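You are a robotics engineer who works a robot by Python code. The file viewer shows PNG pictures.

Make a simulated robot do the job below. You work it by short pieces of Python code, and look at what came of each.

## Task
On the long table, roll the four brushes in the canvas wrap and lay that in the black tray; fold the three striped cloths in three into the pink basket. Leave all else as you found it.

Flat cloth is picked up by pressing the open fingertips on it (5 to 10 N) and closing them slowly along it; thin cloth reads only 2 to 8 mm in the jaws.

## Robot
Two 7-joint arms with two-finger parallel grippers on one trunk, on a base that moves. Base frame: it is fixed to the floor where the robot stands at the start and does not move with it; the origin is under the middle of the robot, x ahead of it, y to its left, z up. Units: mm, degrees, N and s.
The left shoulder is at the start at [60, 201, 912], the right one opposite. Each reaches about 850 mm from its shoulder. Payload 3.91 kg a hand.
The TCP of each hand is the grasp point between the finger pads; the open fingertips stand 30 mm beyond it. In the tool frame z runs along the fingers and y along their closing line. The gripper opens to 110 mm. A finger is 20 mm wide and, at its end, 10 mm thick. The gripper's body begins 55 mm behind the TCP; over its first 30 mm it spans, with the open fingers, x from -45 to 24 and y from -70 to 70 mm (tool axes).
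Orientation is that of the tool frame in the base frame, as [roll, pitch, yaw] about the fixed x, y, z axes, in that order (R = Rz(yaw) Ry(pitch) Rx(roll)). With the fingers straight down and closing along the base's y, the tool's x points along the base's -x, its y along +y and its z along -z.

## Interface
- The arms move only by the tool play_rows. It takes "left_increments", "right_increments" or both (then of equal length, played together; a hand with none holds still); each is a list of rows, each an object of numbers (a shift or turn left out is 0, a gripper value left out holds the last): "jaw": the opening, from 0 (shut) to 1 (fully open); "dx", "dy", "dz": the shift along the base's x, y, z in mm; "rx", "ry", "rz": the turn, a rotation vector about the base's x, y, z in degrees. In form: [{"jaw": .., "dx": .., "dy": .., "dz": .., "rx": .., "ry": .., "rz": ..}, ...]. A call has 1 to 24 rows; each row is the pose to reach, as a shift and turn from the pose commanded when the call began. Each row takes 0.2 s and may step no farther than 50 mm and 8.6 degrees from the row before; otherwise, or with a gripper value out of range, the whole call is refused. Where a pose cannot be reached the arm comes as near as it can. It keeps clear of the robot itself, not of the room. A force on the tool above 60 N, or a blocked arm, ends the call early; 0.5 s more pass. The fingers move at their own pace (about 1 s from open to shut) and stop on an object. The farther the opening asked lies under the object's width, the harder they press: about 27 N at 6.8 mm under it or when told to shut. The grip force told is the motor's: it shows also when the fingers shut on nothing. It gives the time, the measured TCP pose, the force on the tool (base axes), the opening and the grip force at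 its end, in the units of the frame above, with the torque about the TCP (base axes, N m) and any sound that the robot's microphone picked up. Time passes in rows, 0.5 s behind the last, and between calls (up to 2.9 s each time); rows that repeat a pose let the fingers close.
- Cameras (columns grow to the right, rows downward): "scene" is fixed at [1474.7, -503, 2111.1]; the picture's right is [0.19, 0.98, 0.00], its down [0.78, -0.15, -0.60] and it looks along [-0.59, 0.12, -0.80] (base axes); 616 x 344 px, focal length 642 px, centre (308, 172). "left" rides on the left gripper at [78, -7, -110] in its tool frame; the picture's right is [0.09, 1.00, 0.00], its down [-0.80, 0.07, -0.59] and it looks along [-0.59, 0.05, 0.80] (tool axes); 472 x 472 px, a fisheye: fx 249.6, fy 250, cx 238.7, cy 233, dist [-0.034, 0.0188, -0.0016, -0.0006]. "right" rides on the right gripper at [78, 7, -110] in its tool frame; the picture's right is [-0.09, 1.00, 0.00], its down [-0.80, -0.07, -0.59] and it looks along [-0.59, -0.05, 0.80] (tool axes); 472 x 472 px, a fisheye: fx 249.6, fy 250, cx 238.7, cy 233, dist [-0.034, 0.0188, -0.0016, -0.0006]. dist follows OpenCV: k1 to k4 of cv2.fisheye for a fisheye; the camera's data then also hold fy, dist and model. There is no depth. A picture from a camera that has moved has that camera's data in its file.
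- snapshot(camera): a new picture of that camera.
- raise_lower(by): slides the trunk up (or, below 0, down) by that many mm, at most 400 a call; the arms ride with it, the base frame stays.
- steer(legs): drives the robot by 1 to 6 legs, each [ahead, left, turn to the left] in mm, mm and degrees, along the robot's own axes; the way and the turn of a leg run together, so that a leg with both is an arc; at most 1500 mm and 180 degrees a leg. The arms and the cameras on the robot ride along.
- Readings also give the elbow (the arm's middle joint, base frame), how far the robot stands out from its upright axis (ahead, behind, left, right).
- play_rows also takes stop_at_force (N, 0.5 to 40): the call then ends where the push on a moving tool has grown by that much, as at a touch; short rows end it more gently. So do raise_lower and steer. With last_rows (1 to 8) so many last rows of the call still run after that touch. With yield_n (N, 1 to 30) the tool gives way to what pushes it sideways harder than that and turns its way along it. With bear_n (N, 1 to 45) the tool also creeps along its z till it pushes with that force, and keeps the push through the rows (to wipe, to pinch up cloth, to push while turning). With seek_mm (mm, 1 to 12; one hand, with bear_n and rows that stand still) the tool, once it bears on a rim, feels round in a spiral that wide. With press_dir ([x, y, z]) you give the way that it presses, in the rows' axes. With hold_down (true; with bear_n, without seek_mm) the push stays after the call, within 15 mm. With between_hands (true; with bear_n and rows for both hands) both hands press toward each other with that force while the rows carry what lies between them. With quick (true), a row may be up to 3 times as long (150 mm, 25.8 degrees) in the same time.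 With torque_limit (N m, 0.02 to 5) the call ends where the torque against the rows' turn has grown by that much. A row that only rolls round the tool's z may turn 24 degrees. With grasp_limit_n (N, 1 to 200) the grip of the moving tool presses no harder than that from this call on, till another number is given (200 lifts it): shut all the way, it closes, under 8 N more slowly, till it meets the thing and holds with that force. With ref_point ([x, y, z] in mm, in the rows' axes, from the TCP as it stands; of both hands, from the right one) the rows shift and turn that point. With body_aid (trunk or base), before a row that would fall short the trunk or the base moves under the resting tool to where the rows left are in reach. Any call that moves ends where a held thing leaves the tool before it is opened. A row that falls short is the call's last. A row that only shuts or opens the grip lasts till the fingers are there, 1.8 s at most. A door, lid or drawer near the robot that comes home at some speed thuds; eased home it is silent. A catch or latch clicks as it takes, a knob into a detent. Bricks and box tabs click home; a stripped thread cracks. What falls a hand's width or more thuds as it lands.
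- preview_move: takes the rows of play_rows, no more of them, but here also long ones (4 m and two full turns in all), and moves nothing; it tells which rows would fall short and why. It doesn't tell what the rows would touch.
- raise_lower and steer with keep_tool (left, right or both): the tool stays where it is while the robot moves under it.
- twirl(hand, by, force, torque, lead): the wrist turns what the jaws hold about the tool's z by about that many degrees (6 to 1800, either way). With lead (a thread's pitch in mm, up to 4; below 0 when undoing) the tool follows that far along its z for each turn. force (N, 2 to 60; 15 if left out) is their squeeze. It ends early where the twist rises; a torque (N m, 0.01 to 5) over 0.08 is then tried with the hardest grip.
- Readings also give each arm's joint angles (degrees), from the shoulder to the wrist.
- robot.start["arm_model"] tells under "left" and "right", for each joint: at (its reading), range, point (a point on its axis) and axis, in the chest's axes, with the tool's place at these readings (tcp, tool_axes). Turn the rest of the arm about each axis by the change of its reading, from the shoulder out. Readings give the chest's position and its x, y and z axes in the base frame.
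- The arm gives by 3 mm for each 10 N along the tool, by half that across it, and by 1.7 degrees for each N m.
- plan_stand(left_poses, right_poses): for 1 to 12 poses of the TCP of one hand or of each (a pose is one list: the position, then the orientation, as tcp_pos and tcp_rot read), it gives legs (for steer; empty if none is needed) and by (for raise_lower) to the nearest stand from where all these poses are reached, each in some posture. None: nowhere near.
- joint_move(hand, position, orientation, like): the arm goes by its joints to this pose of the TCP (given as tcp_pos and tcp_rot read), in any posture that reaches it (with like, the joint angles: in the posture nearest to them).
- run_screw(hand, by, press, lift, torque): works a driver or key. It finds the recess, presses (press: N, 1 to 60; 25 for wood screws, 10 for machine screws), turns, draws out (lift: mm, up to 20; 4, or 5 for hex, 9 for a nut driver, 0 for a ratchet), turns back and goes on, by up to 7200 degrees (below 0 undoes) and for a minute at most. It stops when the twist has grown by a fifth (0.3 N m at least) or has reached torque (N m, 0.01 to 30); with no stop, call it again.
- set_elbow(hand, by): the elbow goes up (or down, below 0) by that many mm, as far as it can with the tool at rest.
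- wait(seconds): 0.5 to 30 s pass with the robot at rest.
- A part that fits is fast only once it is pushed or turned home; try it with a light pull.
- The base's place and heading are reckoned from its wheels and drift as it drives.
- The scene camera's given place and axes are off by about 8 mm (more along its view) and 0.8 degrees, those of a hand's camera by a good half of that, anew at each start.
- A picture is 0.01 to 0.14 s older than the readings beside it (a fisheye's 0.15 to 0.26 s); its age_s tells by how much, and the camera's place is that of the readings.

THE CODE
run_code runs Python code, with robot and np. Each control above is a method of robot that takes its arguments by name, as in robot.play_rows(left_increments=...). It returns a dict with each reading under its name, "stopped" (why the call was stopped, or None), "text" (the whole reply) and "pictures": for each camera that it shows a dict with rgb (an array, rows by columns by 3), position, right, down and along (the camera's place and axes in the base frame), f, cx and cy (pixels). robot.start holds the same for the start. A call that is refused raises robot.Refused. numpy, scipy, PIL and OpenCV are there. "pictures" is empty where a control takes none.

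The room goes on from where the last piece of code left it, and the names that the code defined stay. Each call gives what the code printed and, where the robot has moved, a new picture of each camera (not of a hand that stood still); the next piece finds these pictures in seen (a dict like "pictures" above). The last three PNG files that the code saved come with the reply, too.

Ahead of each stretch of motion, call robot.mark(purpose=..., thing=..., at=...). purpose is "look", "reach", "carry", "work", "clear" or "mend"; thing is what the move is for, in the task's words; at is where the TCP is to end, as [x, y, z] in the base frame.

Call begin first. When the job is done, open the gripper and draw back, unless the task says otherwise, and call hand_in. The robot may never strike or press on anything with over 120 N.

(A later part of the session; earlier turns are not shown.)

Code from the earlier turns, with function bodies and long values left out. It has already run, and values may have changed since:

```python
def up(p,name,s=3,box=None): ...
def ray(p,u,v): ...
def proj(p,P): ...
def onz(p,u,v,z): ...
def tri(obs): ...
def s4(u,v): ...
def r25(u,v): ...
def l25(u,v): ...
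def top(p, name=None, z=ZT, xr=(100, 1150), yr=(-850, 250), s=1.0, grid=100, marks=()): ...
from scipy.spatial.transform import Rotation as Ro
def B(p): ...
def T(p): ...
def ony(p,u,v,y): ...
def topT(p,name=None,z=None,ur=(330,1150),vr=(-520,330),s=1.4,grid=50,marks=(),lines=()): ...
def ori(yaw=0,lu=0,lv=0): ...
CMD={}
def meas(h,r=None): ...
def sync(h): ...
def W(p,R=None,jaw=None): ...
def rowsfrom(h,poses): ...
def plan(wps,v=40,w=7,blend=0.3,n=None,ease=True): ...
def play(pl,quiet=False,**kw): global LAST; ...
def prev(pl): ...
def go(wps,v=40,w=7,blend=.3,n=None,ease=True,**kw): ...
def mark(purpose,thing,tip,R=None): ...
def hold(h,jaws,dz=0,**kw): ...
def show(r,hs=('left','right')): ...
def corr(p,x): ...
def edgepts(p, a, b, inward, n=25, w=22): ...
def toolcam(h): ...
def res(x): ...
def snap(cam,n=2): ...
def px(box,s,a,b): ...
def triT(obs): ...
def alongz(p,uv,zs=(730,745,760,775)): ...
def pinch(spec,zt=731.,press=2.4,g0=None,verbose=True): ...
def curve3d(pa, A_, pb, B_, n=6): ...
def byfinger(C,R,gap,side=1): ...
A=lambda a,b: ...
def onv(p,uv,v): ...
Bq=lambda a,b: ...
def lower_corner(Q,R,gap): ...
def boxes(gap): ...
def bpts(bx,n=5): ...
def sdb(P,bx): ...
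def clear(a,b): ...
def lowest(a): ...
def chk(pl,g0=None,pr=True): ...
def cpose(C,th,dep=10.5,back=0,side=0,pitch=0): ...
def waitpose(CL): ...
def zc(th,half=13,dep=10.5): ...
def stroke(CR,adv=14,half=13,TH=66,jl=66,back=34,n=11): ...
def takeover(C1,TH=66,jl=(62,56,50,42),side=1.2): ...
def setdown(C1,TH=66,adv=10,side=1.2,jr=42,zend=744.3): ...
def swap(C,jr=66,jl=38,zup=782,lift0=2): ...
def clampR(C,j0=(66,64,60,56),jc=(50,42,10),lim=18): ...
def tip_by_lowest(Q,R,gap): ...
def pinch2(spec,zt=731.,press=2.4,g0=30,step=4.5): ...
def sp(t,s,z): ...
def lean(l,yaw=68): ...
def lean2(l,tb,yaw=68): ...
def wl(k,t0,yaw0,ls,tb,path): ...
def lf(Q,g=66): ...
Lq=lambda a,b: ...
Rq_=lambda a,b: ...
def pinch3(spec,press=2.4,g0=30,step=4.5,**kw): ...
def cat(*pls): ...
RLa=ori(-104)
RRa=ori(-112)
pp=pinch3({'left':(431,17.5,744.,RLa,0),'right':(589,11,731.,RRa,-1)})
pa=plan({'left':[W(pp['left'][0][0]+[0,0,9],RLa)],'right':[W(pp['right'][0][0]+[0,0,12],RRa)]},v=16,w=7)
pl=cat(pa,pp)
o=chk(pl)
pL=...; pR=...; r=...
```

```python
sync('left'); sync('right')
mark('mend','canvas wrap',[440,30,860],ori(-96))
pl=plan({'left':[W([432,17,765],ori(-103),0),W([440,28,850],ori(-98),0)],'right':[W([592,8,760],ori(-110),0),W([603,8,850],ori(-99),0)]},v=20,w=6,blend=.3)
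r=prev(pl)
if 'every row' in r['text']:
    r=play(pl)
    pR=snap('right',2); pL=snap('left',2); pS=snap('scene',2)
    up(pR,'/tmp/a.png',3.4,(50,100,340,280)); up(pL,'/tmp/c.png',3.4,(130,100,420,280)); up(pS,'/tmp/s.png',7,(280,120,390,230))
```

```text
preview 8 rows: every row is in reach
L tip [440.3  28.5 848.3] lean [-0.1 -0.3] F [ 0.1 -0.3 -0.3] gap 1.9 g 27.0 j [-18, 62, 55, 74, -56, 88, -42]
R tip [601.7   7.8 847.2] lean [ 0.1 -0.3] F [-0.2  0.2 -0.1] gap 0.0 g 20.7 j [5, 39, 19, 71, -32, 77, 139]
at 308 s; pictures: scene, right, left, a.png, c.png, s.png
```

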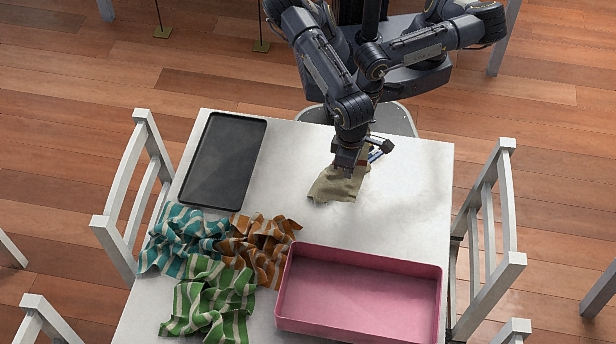

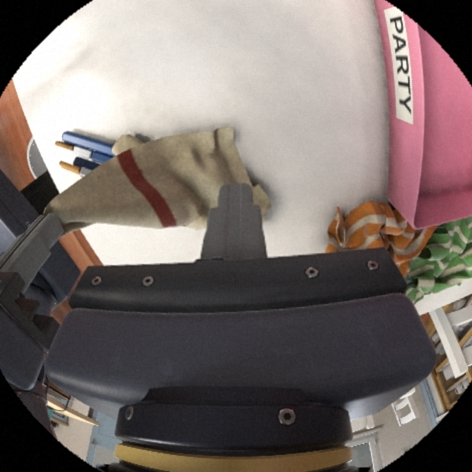

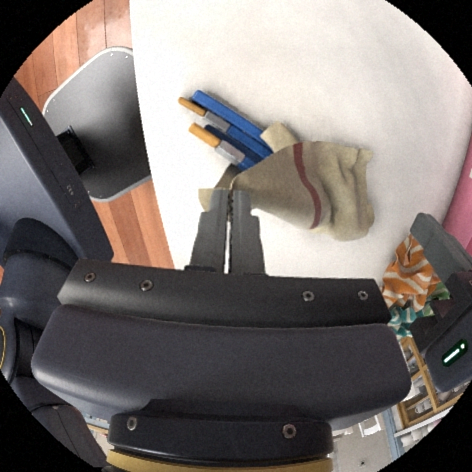

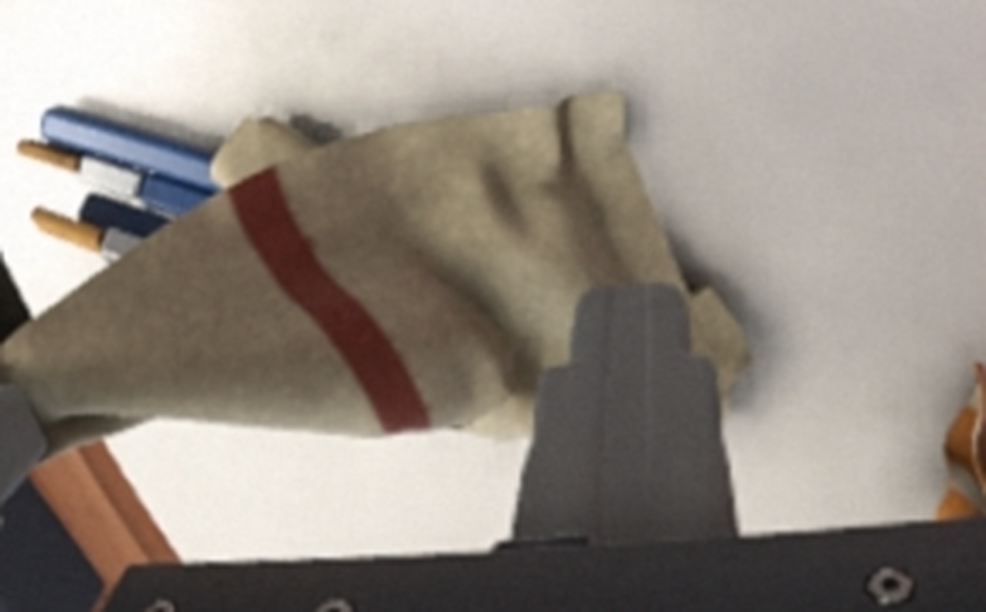

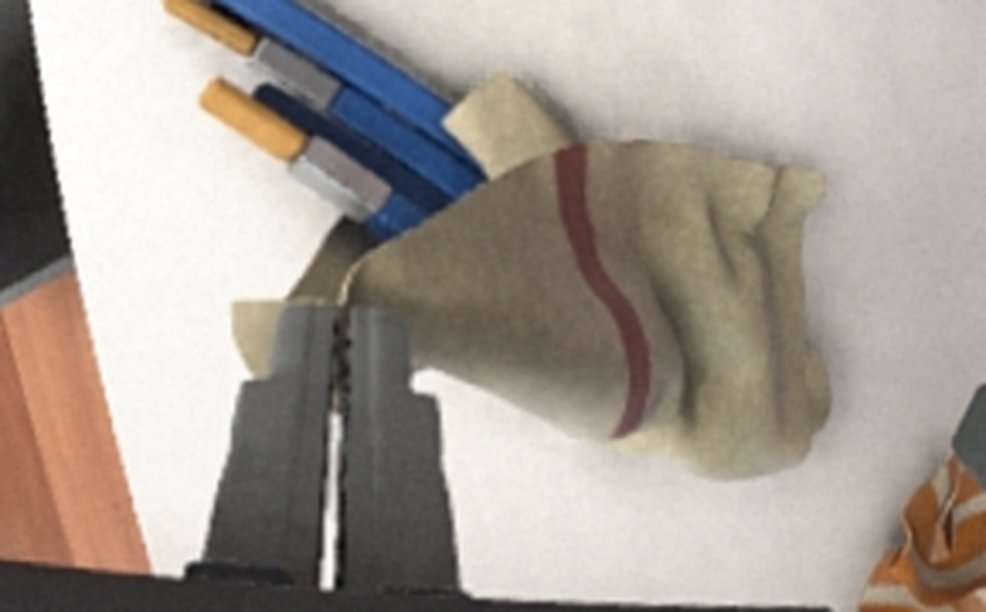

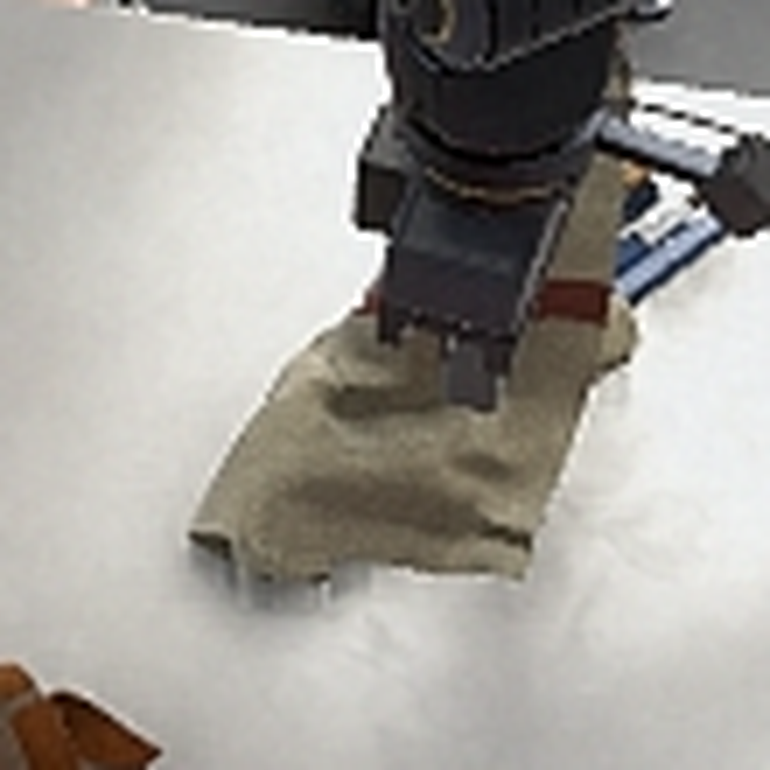

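```python
pR=snap('right',4); pL=snap('left',4); pS=snap('scene',8)
topT(pR,'/tmp/a.png',733,(380,680),(-130,130),3.4,10); topT(pL,'/tmp/c.png',737,(350,680),(-130,130),3.2,10)
Lq=lambda a,b:(pL,px((130,100),3.4,a,b)); Rq_=lambda a,b:(pR,px((50,100),3.4,a,b)); Sq=lambda a,b:(pS,px((280,120),7,a,b))
print('corner',triT([Lq(825,175),Rq_(624,92)]),triT([Sq(525,580),Rq_(624,92)]),'kink',triT([Lq(780,168),Rq_(563,100)]),'stripe',triT([Lq(585,146),Rq_(275,168)]))
```

```text
corner (array([603.3,  31.2, 737.6]), [0.7, 0.7]) (array([603.8,  32.5, 739.3]), [1.7, 1.7]) kink (array([584.9,  32.8, 737.7]), [0.1, 0.1]) stripe (array([506.4,  46.3, 773.5]), [0.4, 0.4])
at 308 s; pictures: a.png, c.png
```

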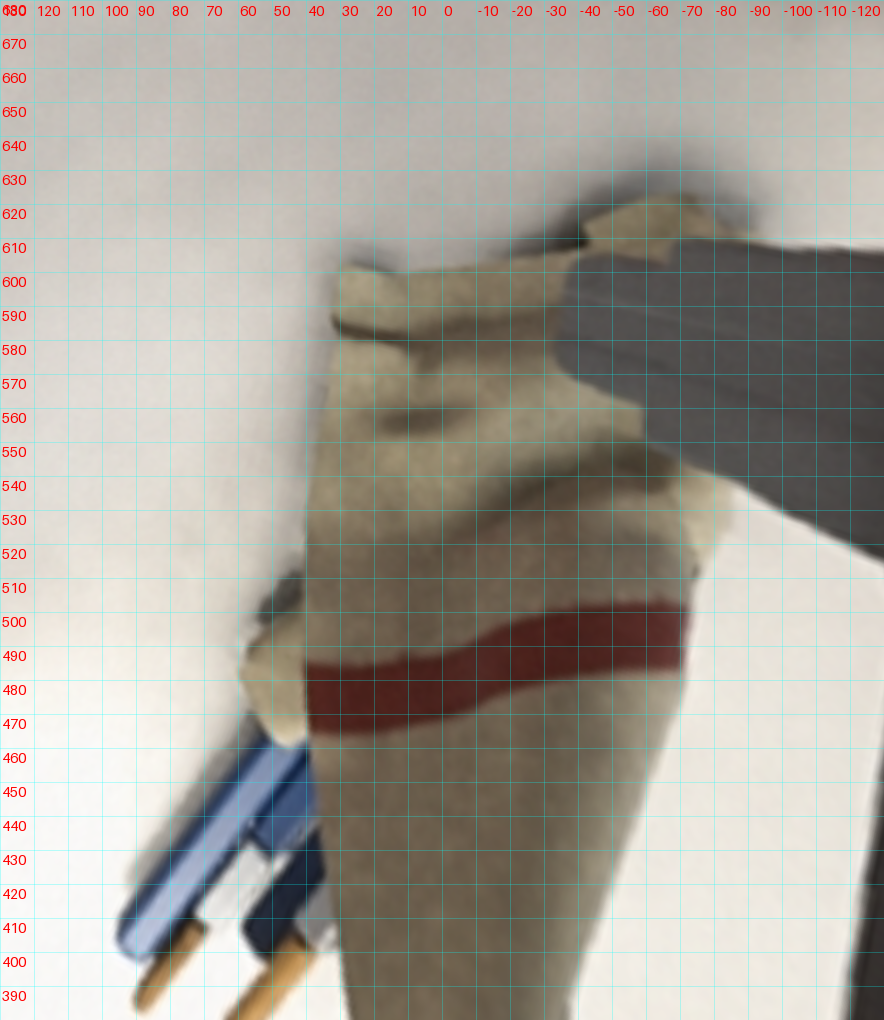

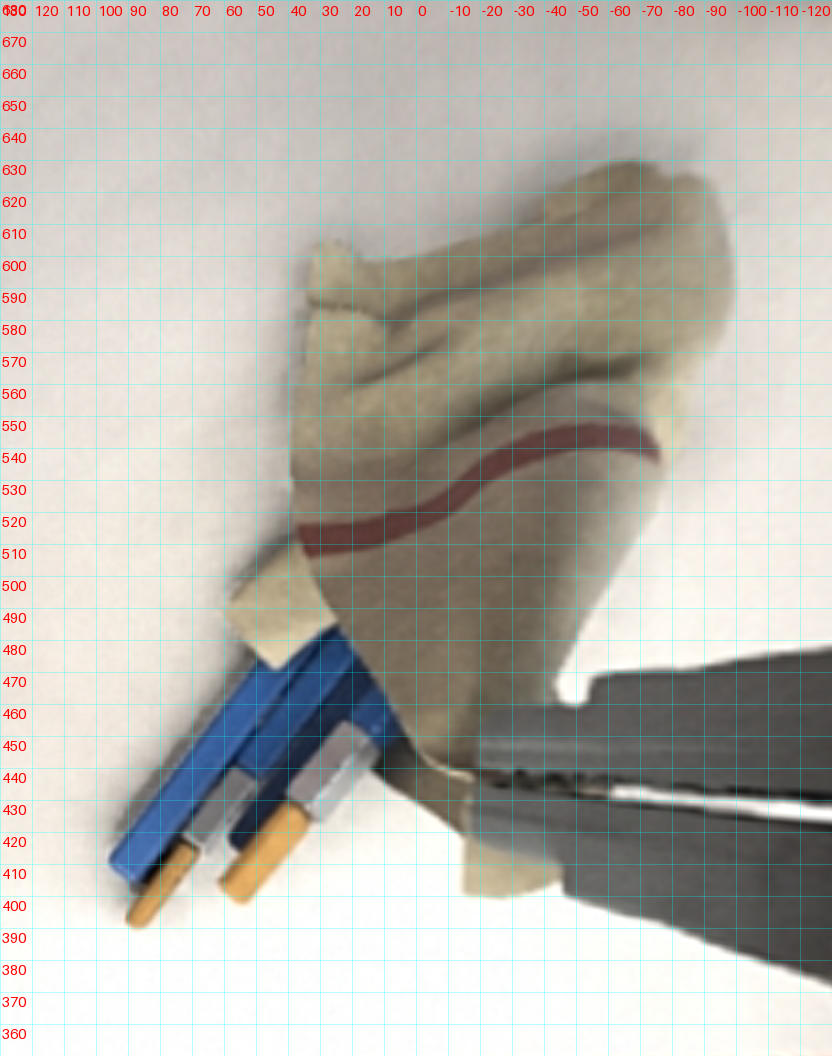

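```python
sync('left'); sync('right')
RRa=ori(-96)
pp=pinch3({'right':(563,23,731.,RRa,-1)})
pa=plan({'left':[W([441,30,835]),W([442,32,822])],'right':[W([582,21,790],RRa,30),W(pp['right'][0][0]+[0,0,12],RRa,30)]},v=24,w=7)
pp['right']+= [pp['right'][-1]]
o=chk(pa); r=prev(pa)
if 'every row' in r['text'] and o[:,0].min()>5:
    play(pa,quiet=True); r=play(pp)
    pR=snap('right',1); pL=snap('left',1); pS=snap('scene',2)
    up(pR,'/tmp/a.png',3.4,(50,100,340,280)); up(pL,'/tmp/c.png',3.4,(130,100,420,280))
```

```text
clear [39, 32, 25, 20, 22, 28, 31] 
 lowL [846, 842, 838, 833, 828, 824, 822] 
 lowR [837, 820, 802, 784, 765, 752, 745]
preview 7 rows: every row is in reach
L tip [441.6  31.4 821.3] lean [ 0.1 -0.3] F [ 0.1 -0.1  0.1] gap 1.9 g 26.9 j [-17, 64, 54, 76, -57, 85, -42]
R tip [566.   23.7 731.1] lean [-0.  0.] F [2.  0.2 6.6] gap 7.0 g 15.2 j [6, 45, 16, 86, -37, 59, 145]
at 312 s; pictures: scene, right, left, a.png, c.png
```

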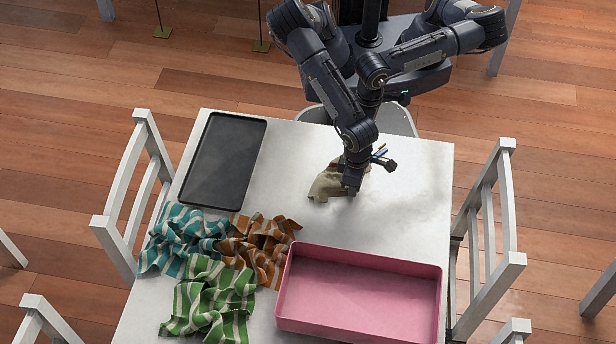

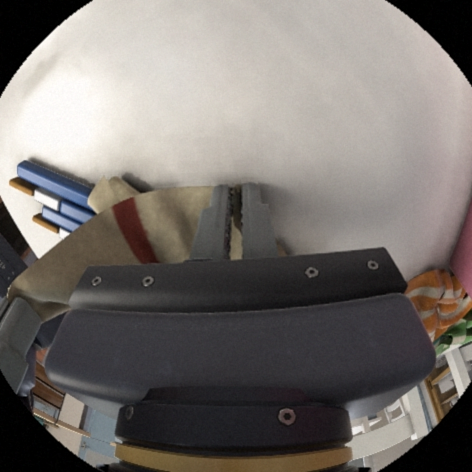

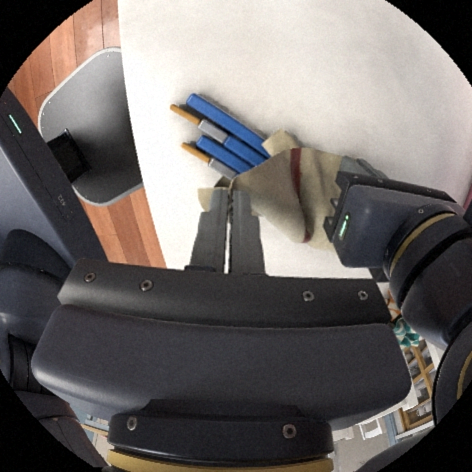

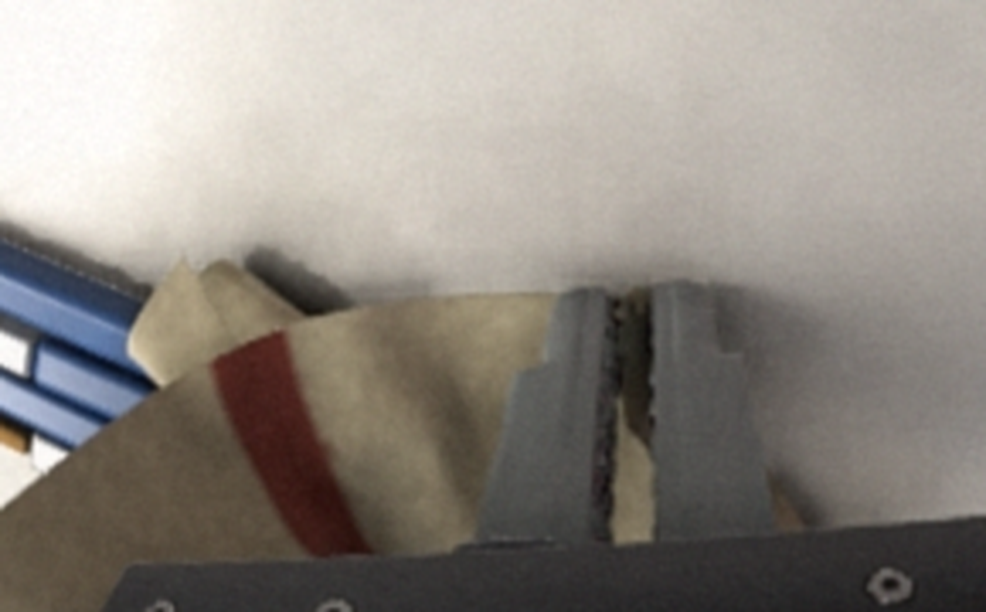

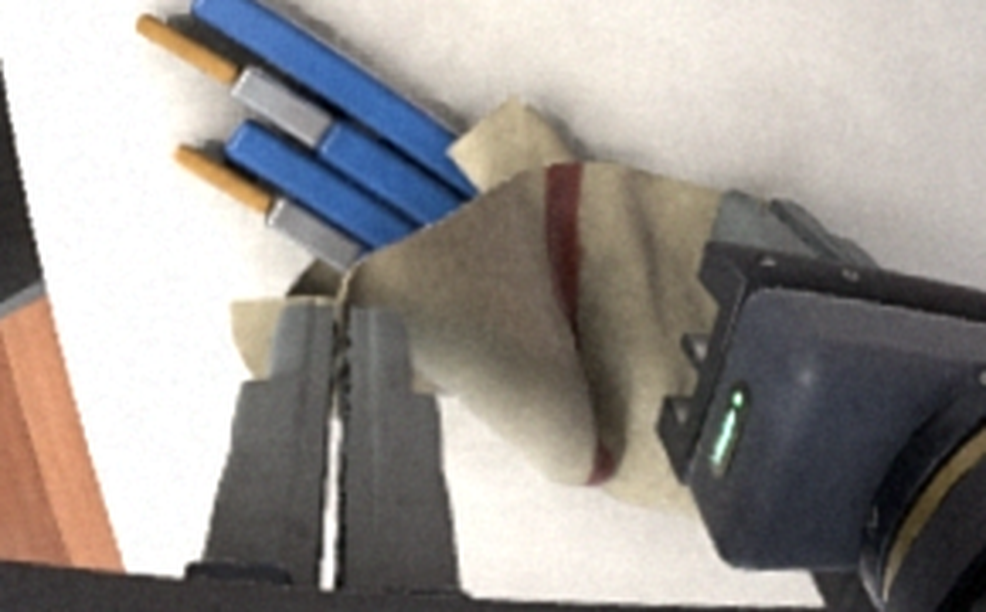

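```python
sync('left'); sync('right')
mark('mend','canvas wrap',[450,45,975],ori(-93))
for ll in (0,-12,-25):
    pl=plan({'left':[W([444,42,828],ori(-96),0),W([450,58,870],ori(-94,0,ll*.3),0),W([452,58,935],ori(-92,0,ll*.7),0),W([450,35,985],ori(-92,0,ll),0)],
         'right':[W([592,32,790],ori(-96),0),W([622,52,868],ori(-94,0,ll*.3),0),W([626,52,935],ori(-92,-4,ll*.7),0),W([624,29,985],ori(-92,-8,ll),0)]},v=17,w=6,blend=.3)
    r=prev(pl)
    if 'every row' in r['text']: break
o=chk(pl)
if 'every row' in r['text'] and o[:,0].min()>5:
    n=len(pl['left']); k=int(n*.62)
    r=play({h:pl[h][:k] for h in pl}); rest={h:pl[h][k:] for h in pl}
    pR=snap('right',1); pL=snap('left',1); pS=snap('scene',2)
    up(pR,'/tmp/a.png',3.4,(50,100,340,280)); up(pL,'/tmp/c.png',3.4,(130,100,420,280)); up(pS,'/tmp/s.png',6,(280,100,420,230))
```

```text
preview 18 rows: every row is in reach
clear [27, 24, 21, 26, 31, 36, 40, 45, 49, 51, 50, 48, 46, 44, 41, 39, 37, 36] 
 lowL [822, 824, 826, 828, 833, 841, 849, 857, 865, 876, 892, 908, 924, 939, 954, 969, 980, 985] 
 lowR [739, 754, 769, 784, 799, 814, 829, 844, 859, 874, 890, 906, 923, 938, 953, 968, 978, 983]
L tip [451.4  58.2 892.1] lean [-0.1  0.1] F [ 1.8 -0.4 -0.7] gap 1.9 g 26.9 j [-16, 58, 56, 70, -54, 94, -44]
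R tip [622.1  51.8 888.2] lean [-1.3  0.3] F [-1.6  0.1 -0.1] gap 2.6 g 3.0 j [-2, 45, 19, 57, -34, 86, 134]
at 315 s; pictures: scene, right, left, a.png, c.png, s.png
```

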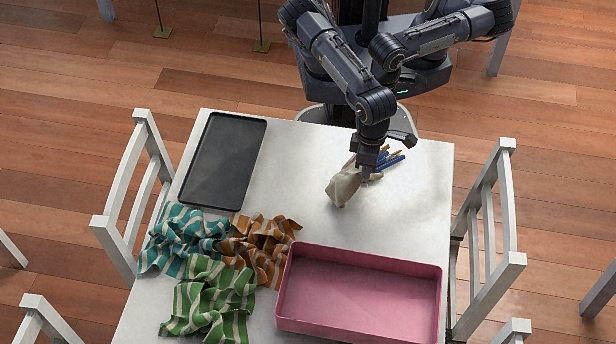

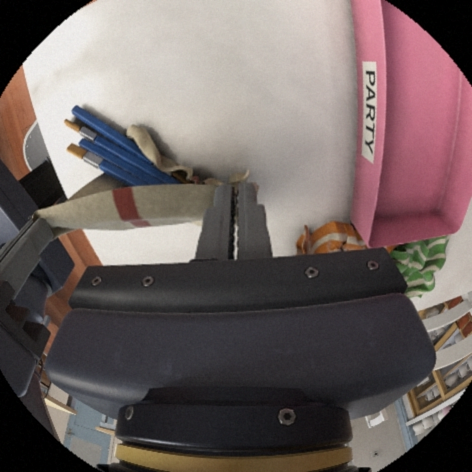

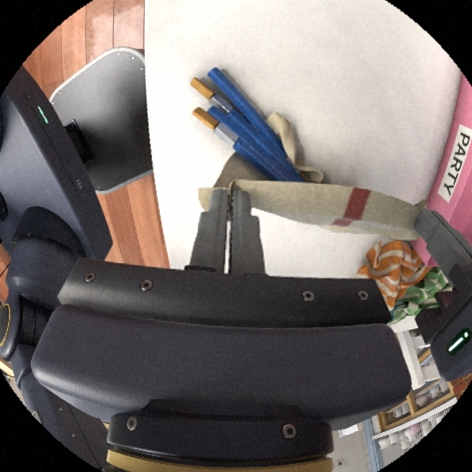

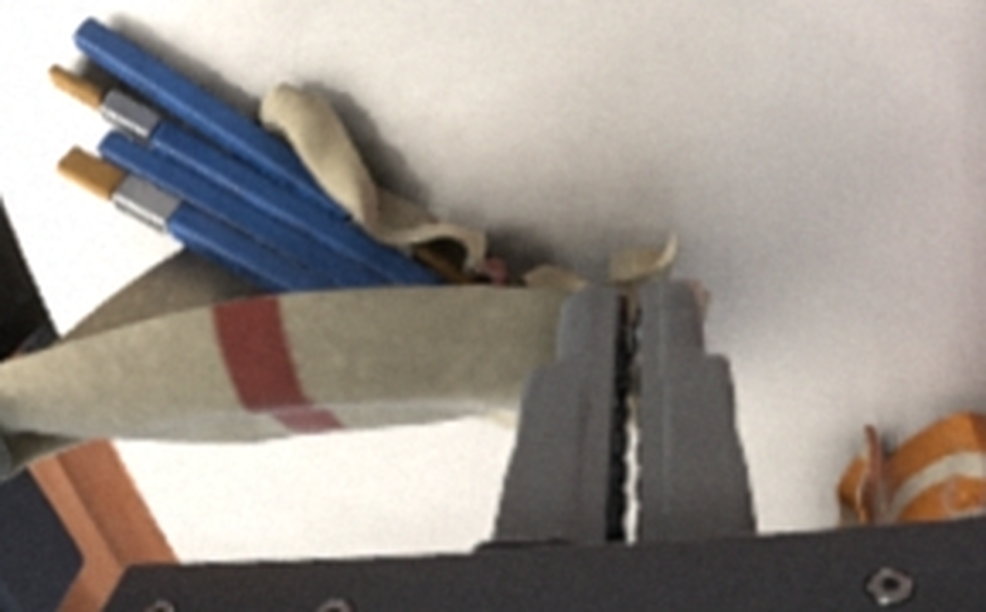

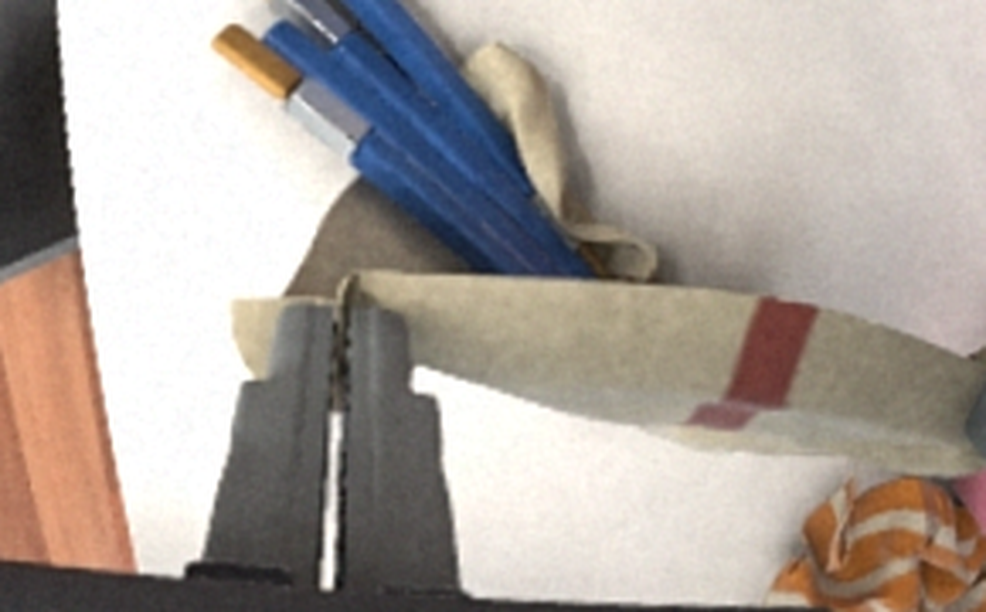

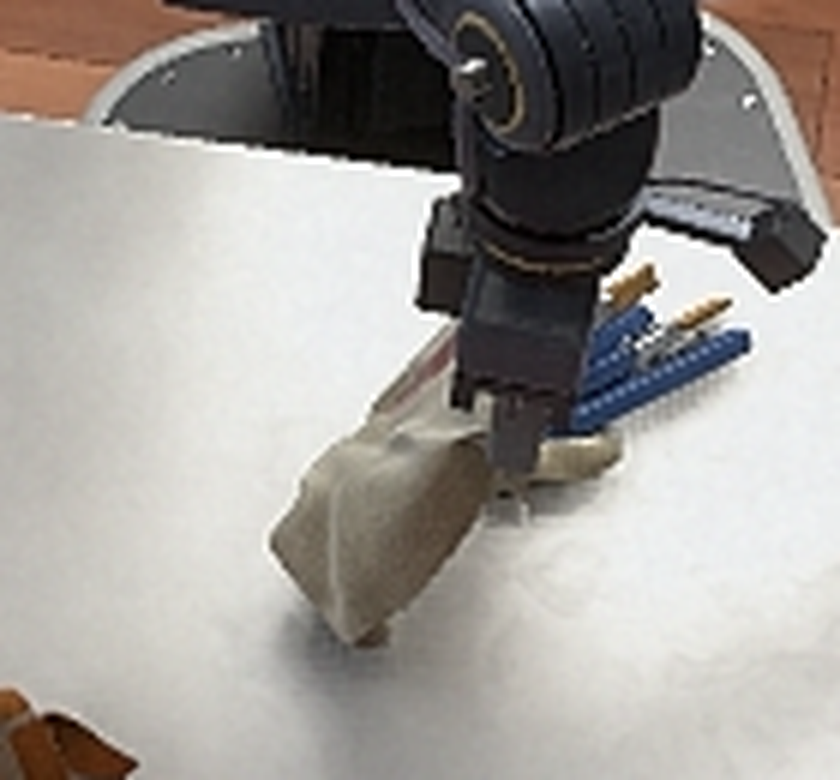

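```python
pl=plan({'left':[W([454,60,935],ori(-93),0),W([453,55,965],ori(-93),0),W([452,35,988],ori(-93),0)],
         'right':[W([621,52,935],ori(-93,-3,0),0),W([620,47,965],ori(-93,-6,0),0),W([619,27,988],ori(-93,-8,0),0)]},v=11,w=6,blend=.3)
r=prev(pl)
if 'every row' in r['text']:
    r=play(pl)
    pR=snap('right',1); pL=snap('left',1); pS=snap('scene',2)
    up(pR,'/tmp/a.png',3.4,(50,100,340,280)); up(pL,'/tmp/c.png',3.4,(130,80,420,280)); up(pS,'/tmp/s.png',6,(280,100,420,230))
```

```text
preview 12 rows: every row is in reach
L tip [451.6  35.7 988.5] lean [ 0.1 -0. ] F [ 0.2 -0.2 -0.1] gap 1.9 g 26.9 j [-27, 57, 57, 51, -52, 108, -48]
R tip [618.3  26.3 985.5] lean [-7.9 -0. ] F [-0.2  0.2 -0.4] gap 2.6 g 3.1 j [-4, 36, 20, 54, -36, 92, 132]
at 319 s; pictures: scene, right, left, a.png, c.png, s.png
```

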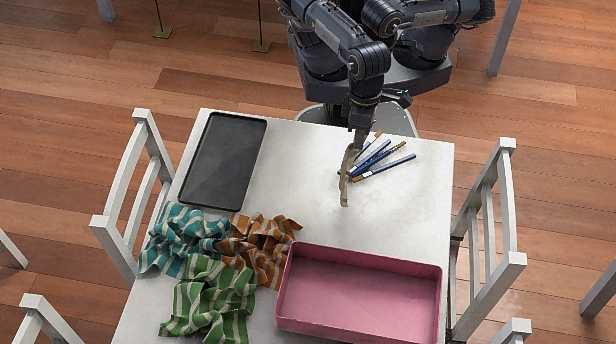

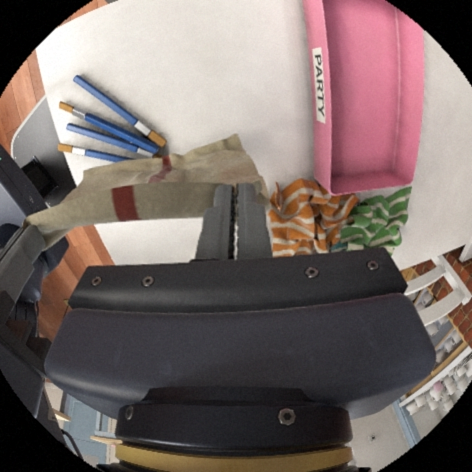

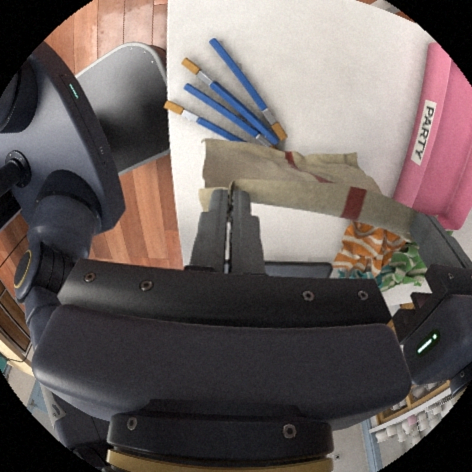

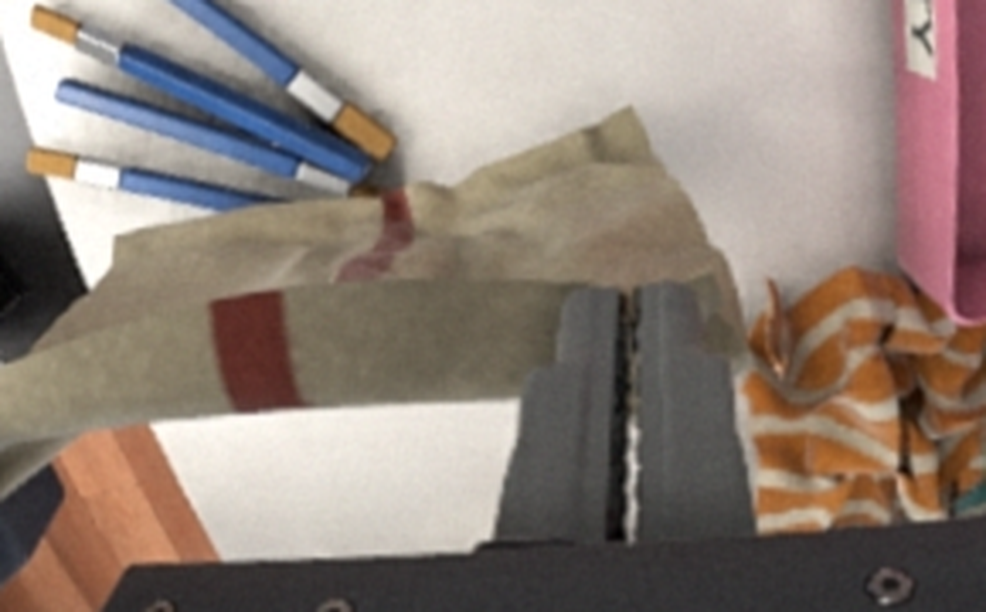

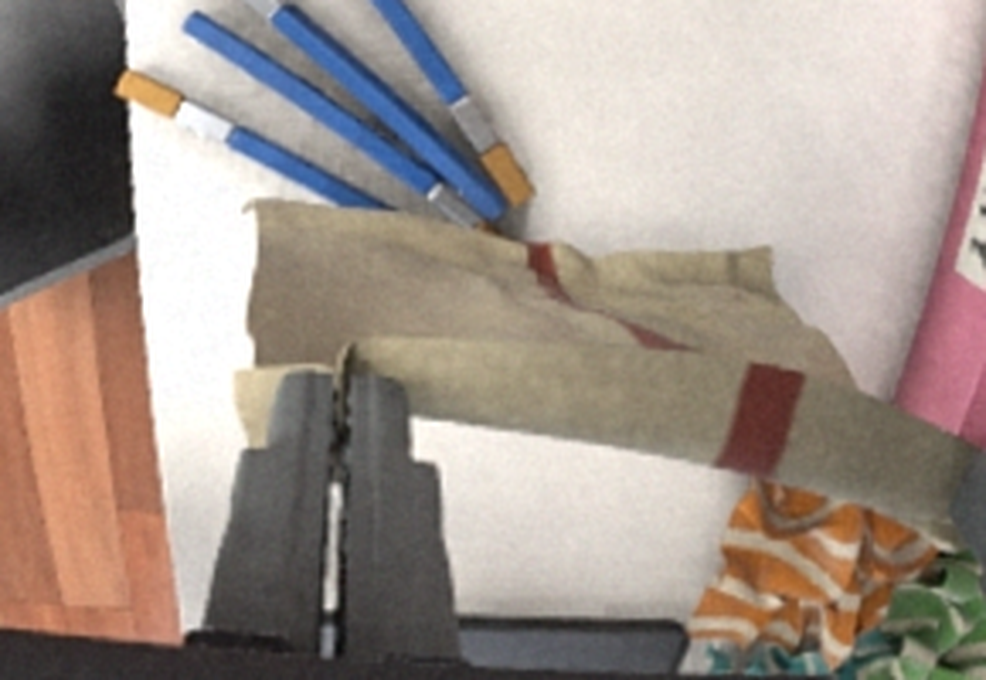

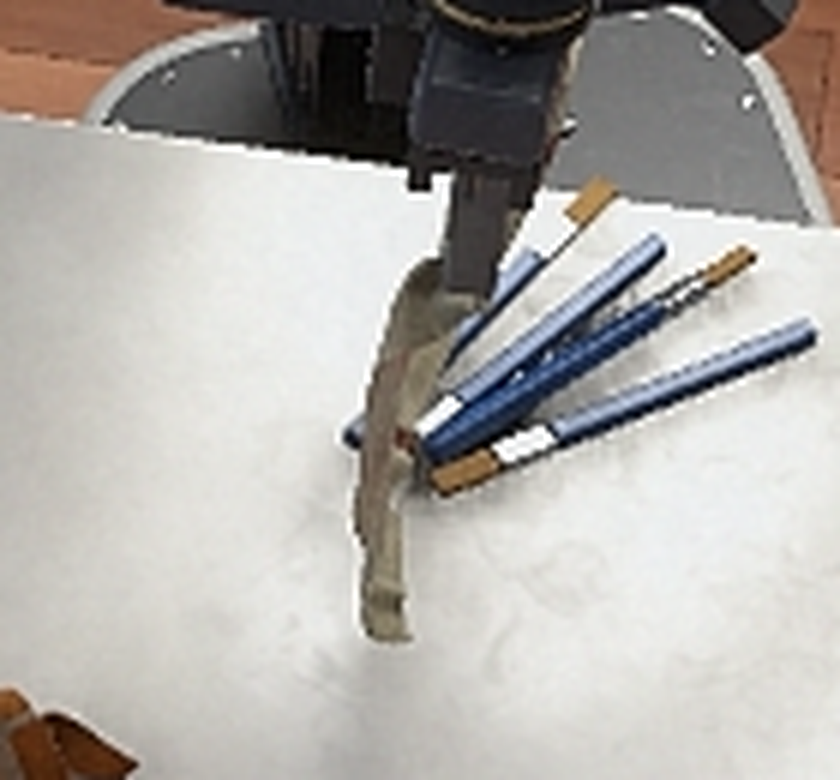

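```python
def two(vs,uL=440,uR=607,yaw=-92):
    return {'left':[W([uL,v+3,z],ori(yaw,lu-0,lv),0) for v,z,lv,lu in vs],'right':[W([uR,v-3,z],ori(yaw,lu-4,lv),0) for v,z,lv,lu in vs]}
for L0 in (30,38,46):
    pa=plan(two([(-100,998,L0*.6,-4),(-252,992,L0,-6)]),v=36,w=7)
    sv=dict(CMD); 
    for h in pa: CMD[h]=pa[h][-1][:2]
    pb=plan(two([(-222,962,L0,-6),(-150,893,L0*.85,-4),(-72,815,22,-2),(-24,762,12,0),(-6,741,6,0)]),v=27,w=7,blend=.3)
    CMD.update(sv); pl=cat(pa,pb); r=prev(pl)
    if 'every row' in r['text']: break
o=chk(pl)
if 'every row' in r['text'] and o[:,0].min()>5:
    mark('mend','canvas wrap',[440,-3,741],ori(-92))
    r=play(pa,quiet=True); r=play(pb)
    pR=snap('right',1); pL=snap('left',1); pS=snap('scene',2)
    up(pS,'/tmp/s.png',5,(230,100,430,240))
```

```text
preview 25 rows: left hand would fall short: row 6, 7, 8, 9, 10, 11 (row 6: the arm would meet the other arm; short by 24.0 mm and 2.0 degrees; another posture of the arm reaches the last pose; with body_aid the robot looks for a place from which the rows are in reach)
preview 25 rows: left hand would fall short: row 6, 7, 8, 9, 10, 11 (row 6: the arm would meet the other arm; short by 13.0 mm and 1.0 degrees; another posture of the arm reaches the last pose; with body_aid the robot looks for a place from which the rows are in reach)
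preview 25 rows: left hand would fall short: row 7, 8, 9, 10, 11 (row 7: the arm would meet the other arm; short by 27.0 mm and 3.0 degrees; another posture of the arm reaches the last pose; with body_aid the robot looks for a place from which the rows are in reach)
clear [30, 32, 34, 36, 37, 37, 37, 37, 37, 37, 37, 37, 37, 37, 37, 37, 37, 37, 37, 38, 38, 38, 38, 38, 38] 
 lowL [989, 990, 991, 992, 992, 990, 988, 986, 984, 984, 974, 955, 938, 920, 902, 885, 867, 850, 832, 814, 796, 778, 759, 746, 740] 
 lowR [987, 988, 990, 991, 991, 989, 987, 985, 984, 983, 973, 955, 937, 919, 902, 884, 867, 849, 831, 814, 796, 777, 759, 746, 739]
at 319 s; pictures: scene
```

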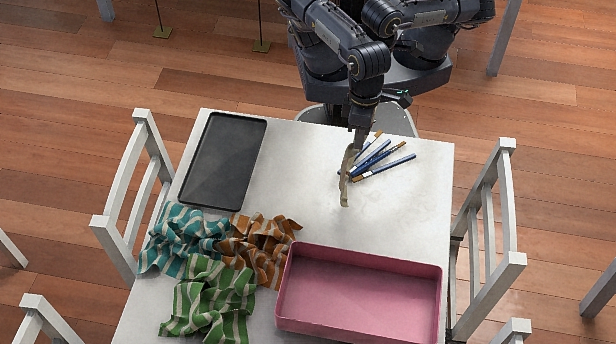

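```python
def pair(c,z,yaw,lL,lR,tL=0,tR=0,half=83.5):
    a_=np.array([np.cos(np.radians(yaw)),np.sin(np.radians(yaw)),0]); e_=np.cross([0,0,1],a_); C=np.array([c[0],c[1],z])
    f=lambda l,t: Ro.from_rotvec(t*e_,degrees=True)*Ro.from_rotvec(-l*a_,degrees=True)*ori(yaw-90)
    return W(C-half*a_,f(lL,tL),0),W(C+half*a_,f(lR,tR),0)
def pairs(ls): 
    w=[pair(*l) for l in ls]; return {'left':[x[0] for x in w],'right':[x[1] for x in w]}
best=None
for vmax,yaw,lL,lR in [(-250,-6,46,0),(-250,-12,46,0),(-250,-12,52,10),(-235,-12,46,0),(-235,-16,50,0),(-220,-12,46,0)]:
    pa=plan(pairs([((522,-100),998,yaw*.6,lL*.6,lR*.6,-4,-6),((512,vmax),992,yaw,lL,lR,-6,-6)]),v=36,w=7)
    sv=dict(CMD)
    for h in pa: CMD[h]=pa[h][-1][:2]
    pb=plan(pairs([((514,vmax+30),962,yaw,lL,lR,-6,-6),((518,-150),893,yaw*.8,lL*.85,10,-4,-4),((522,-72),815,-7,22,12,-2,-2),((524,-26),762,-5,12,10,0,0),((524,-8),741,-5,6,6,0,0)]),v=27,w=7,blend=.3)
    CMD.update(sv); pl=cat(pa,pb); print(vmax,yaw,lL,lR); r=prev(pl)
    if 'every row' in r['text']: break
o=chk(pl)
```

```text
-250 -6 46 0
preview 25 rows: every row is in reach
clear [31, 34, 37, 40, 43, 44, 45, 47, 48, 49, 49, 49, 47, 46, 46, 47, 47, 47, 47, 47, 47, 47, 47, 47, 47] 
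 lowL [989, 990, 991, 992, 992, 990, 988, 986, 984, 984, 974, 955, 937, 920, 902, 884, 867, 849, 832, 815, 797, 778, 760, 747, 740] 
 lowR [988, 990, 993, 995, 996, 995, 994, 992, 991, 991, 981, 962, 944, 925, 907, 889, 871, 853, 835, 816, 798, 779, 760, 747, 740]
at 319 s; pictures: scene
```

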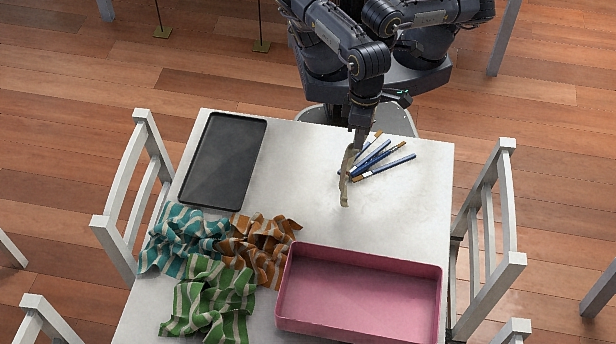

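```python
mark('mend','canvas wrap',[441,-1,741],ori(-95))
r=play(pa); 
if not r['stopped']: r=play(pb)
pR=snap('right',1); pL=snap('left',1); pS=snap('scene',4)
up(pS,'/tmp/s.png',5,(230,100,430,240))
```

```text
L tip [ 428.9 -240.9  991.4] lean [ 0.1 46.2] F [-3.7  0.4  1.4] gap 1.9 g 26.7 j [-32, 71, 70, 55, -43, 65, -40]
R tip [ 594.1 -259.6  989.2] lean [-5.9  1. ] F [-0.1  0.2 -0.5] gap 2.2 g 2.4 j [28, 15, 14, 66, -25, 88, 100]
L tip [ 4.401e+02 -5.000e-01  7.440e+02] lean [0.2 5.9] F [-0.6 -2.3  6.2] gap 1.9 g 27.0 j [-16, 69, 48, 80, -58, 71, -38]
R tip [605.2 -15.6 737.6] lean [0.4 6. ] F [-0.4  0.4 -0.5] gap 2.2 g 2.4 j [8, 48, 15, 76, -40, 67, 139]
at 325 s; pictures: scene, right, left, s.png
```

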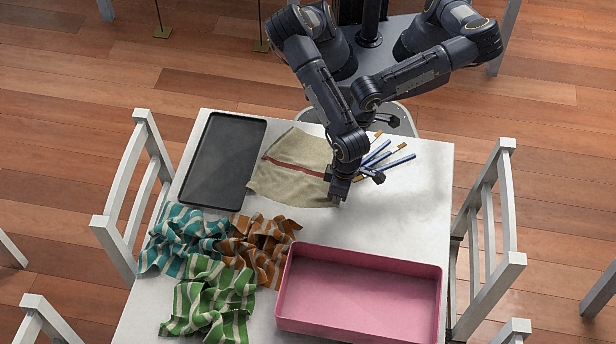

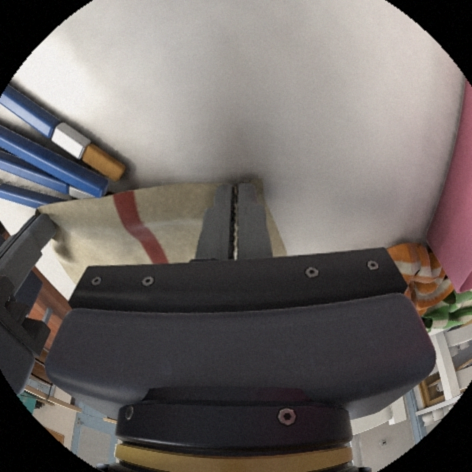

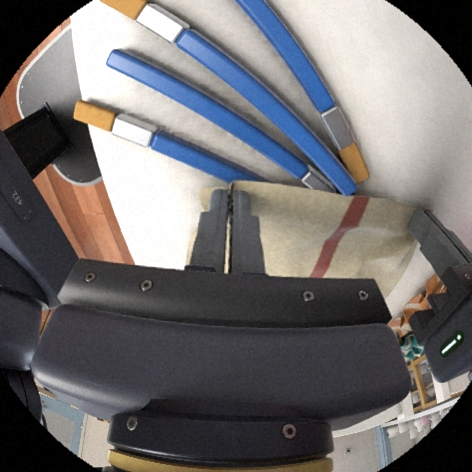

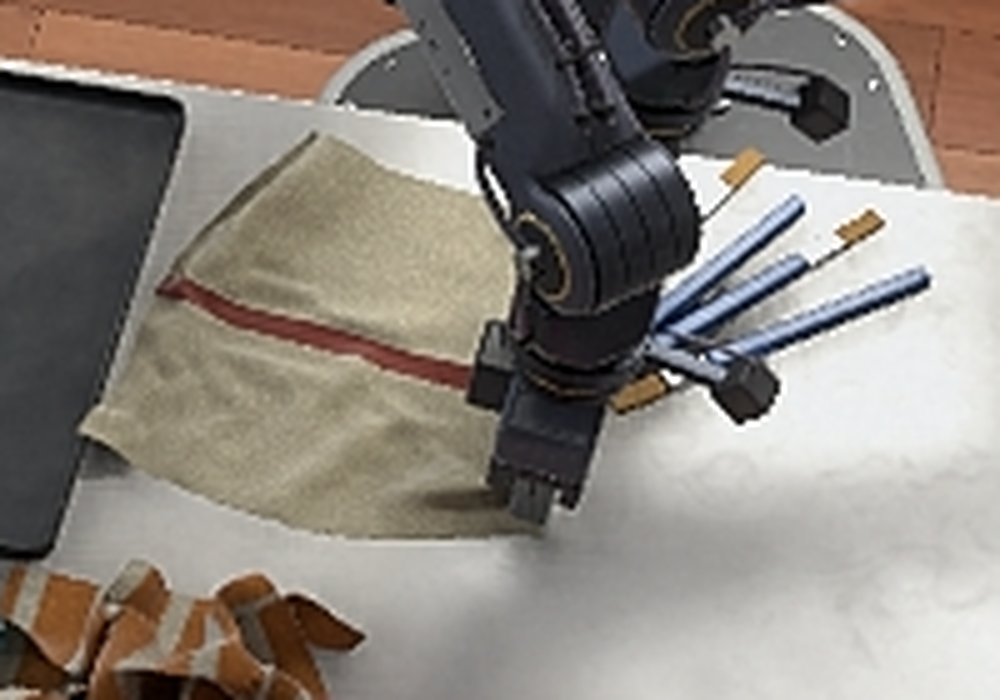

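```python
pS=snap('scene',10); pL=snap('left',4); pR=snap('right',3)
topT(pS,'/tmp/b.png',733,(330,700),(-290,200),2.2,20); topT(pL,'/tmp/c.png',742,(320,600),(-60,200),3.6,10)
```

```text
at 325 s; pictures: b.png, c.png
```

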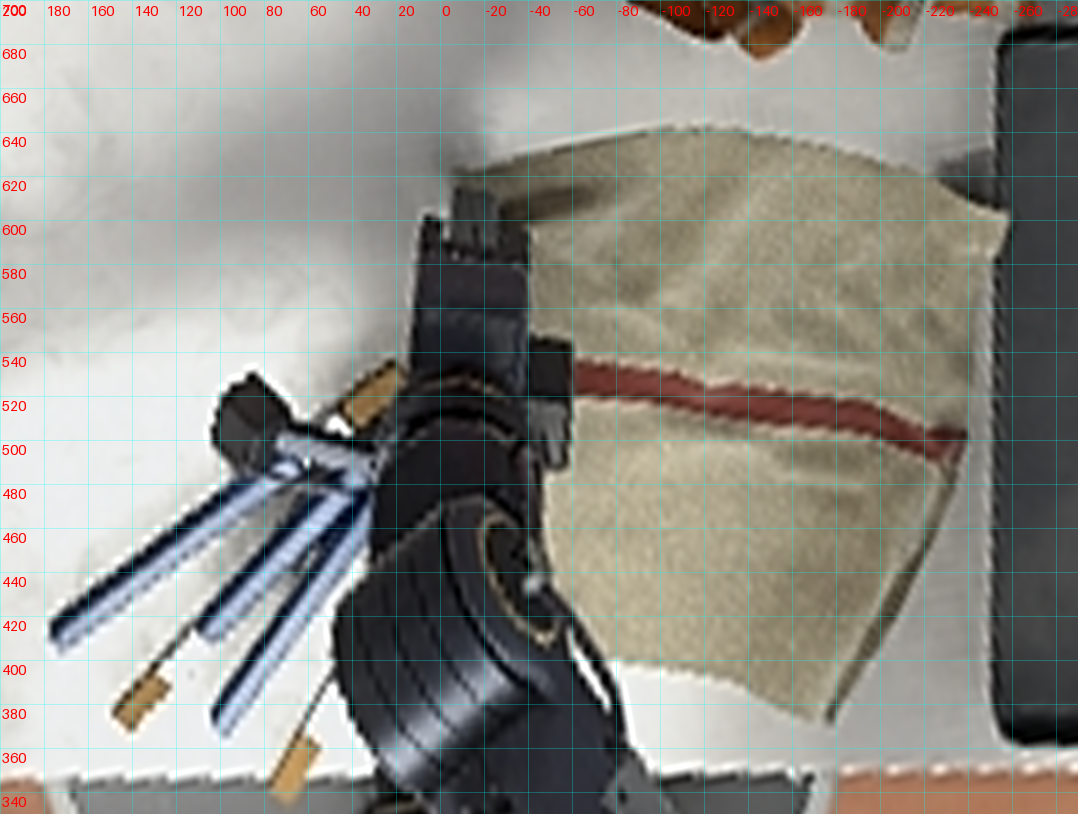

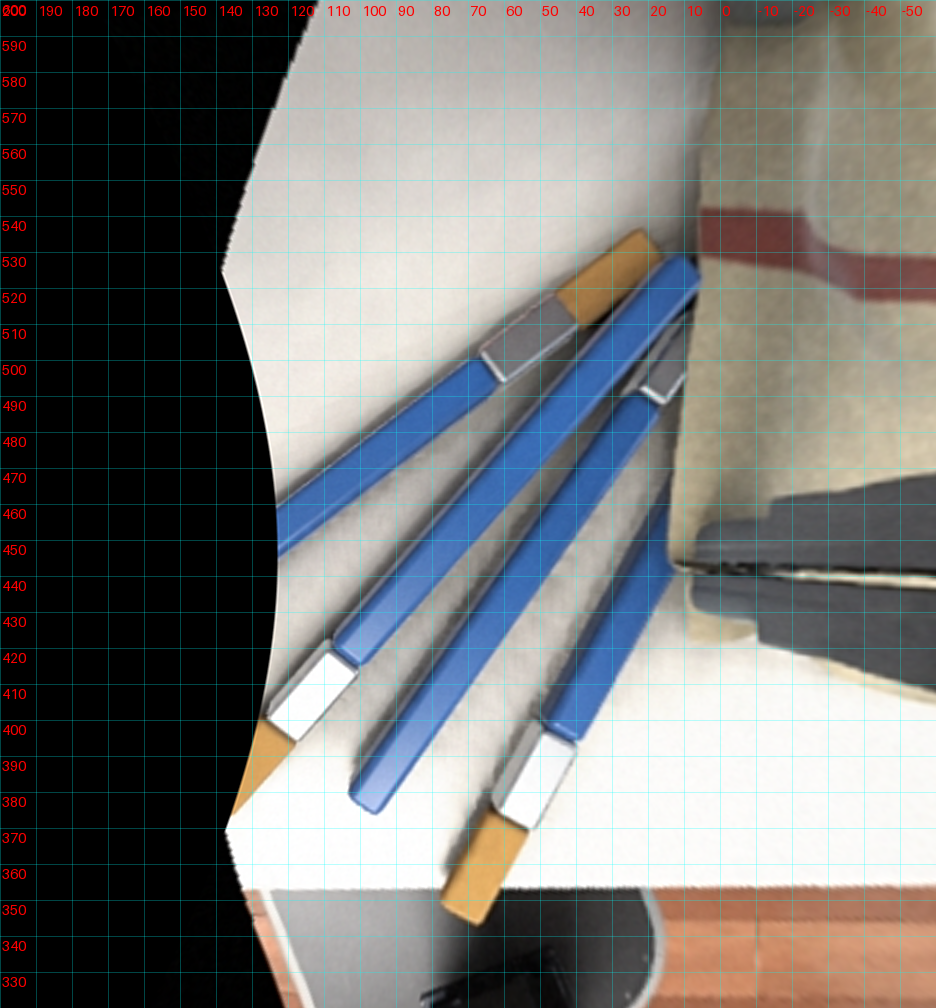

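```python
sync('left'); sync('right')
mark('mend','canvas wrap',[441,-8,746],ori(-95))
for vmax,zt,lL in [(-262,1016,48),(-255,1014,48),(-250,1012,48),(-240,1010,50)]:
    pa=plan(pairs([((524,-16),775,-5,10,6,0,0),((521,-90),885,-5,26,6,-2,-2),((516,-190),1000,-4,42,3,-5,-6),((514,vmax),zt,-3,lL,0,-6,-6)]),v=36,w=7)
    sv=dict(CMD)
    for h in pa: CMD[h]=pa[h][-1][:2]
    pb=plan(pairs([((514,vmax+8),990,-3,lL,0,-6,-6),((515,vmax+42),962,-3,lL-2,2,-6,-6),((518,-150),895,-4,38,10,-4,-4),((522,-76),818,-4,22,12,-2,-2),((524,-32),767,-4,12,10,0,0),((524,-16),746,-4,6,6,0,0)]),v=27,w=7,blend=.3)
    CMD.update(sv); pl=cat(pa,pb); print(vmax,zt); r=prev(pl)
    if 'every row' in r['text']: break
o=chk(pl,pr=False)
if 'every row' in r['text'] and o[:,0].min()>5:
    r=play(pa); pS=snap('scene',2); up(pS,'/tmp/s.png',5,(200,60,400,240))
```

```text
-262 1016
preview 29 rows: every row is in reach
L tip [ 431.3 -257.7 1013.1] lean [-2.3 48.2] F [-4.1  0.3  1.5] gap 1.9 g 27.0 j [-35, 71, 70, 51, -43, 64, -37]
R tip [ 598.8 -266.9 1016. ] lean [-5.8  0.4] F [ 0.2 -0.  -0.3] gap 2.2 g 3.2 j [28, 17, 15, 59, -25, 93, 96]
at 330 s; pictures: scene, right, left, s.png
```

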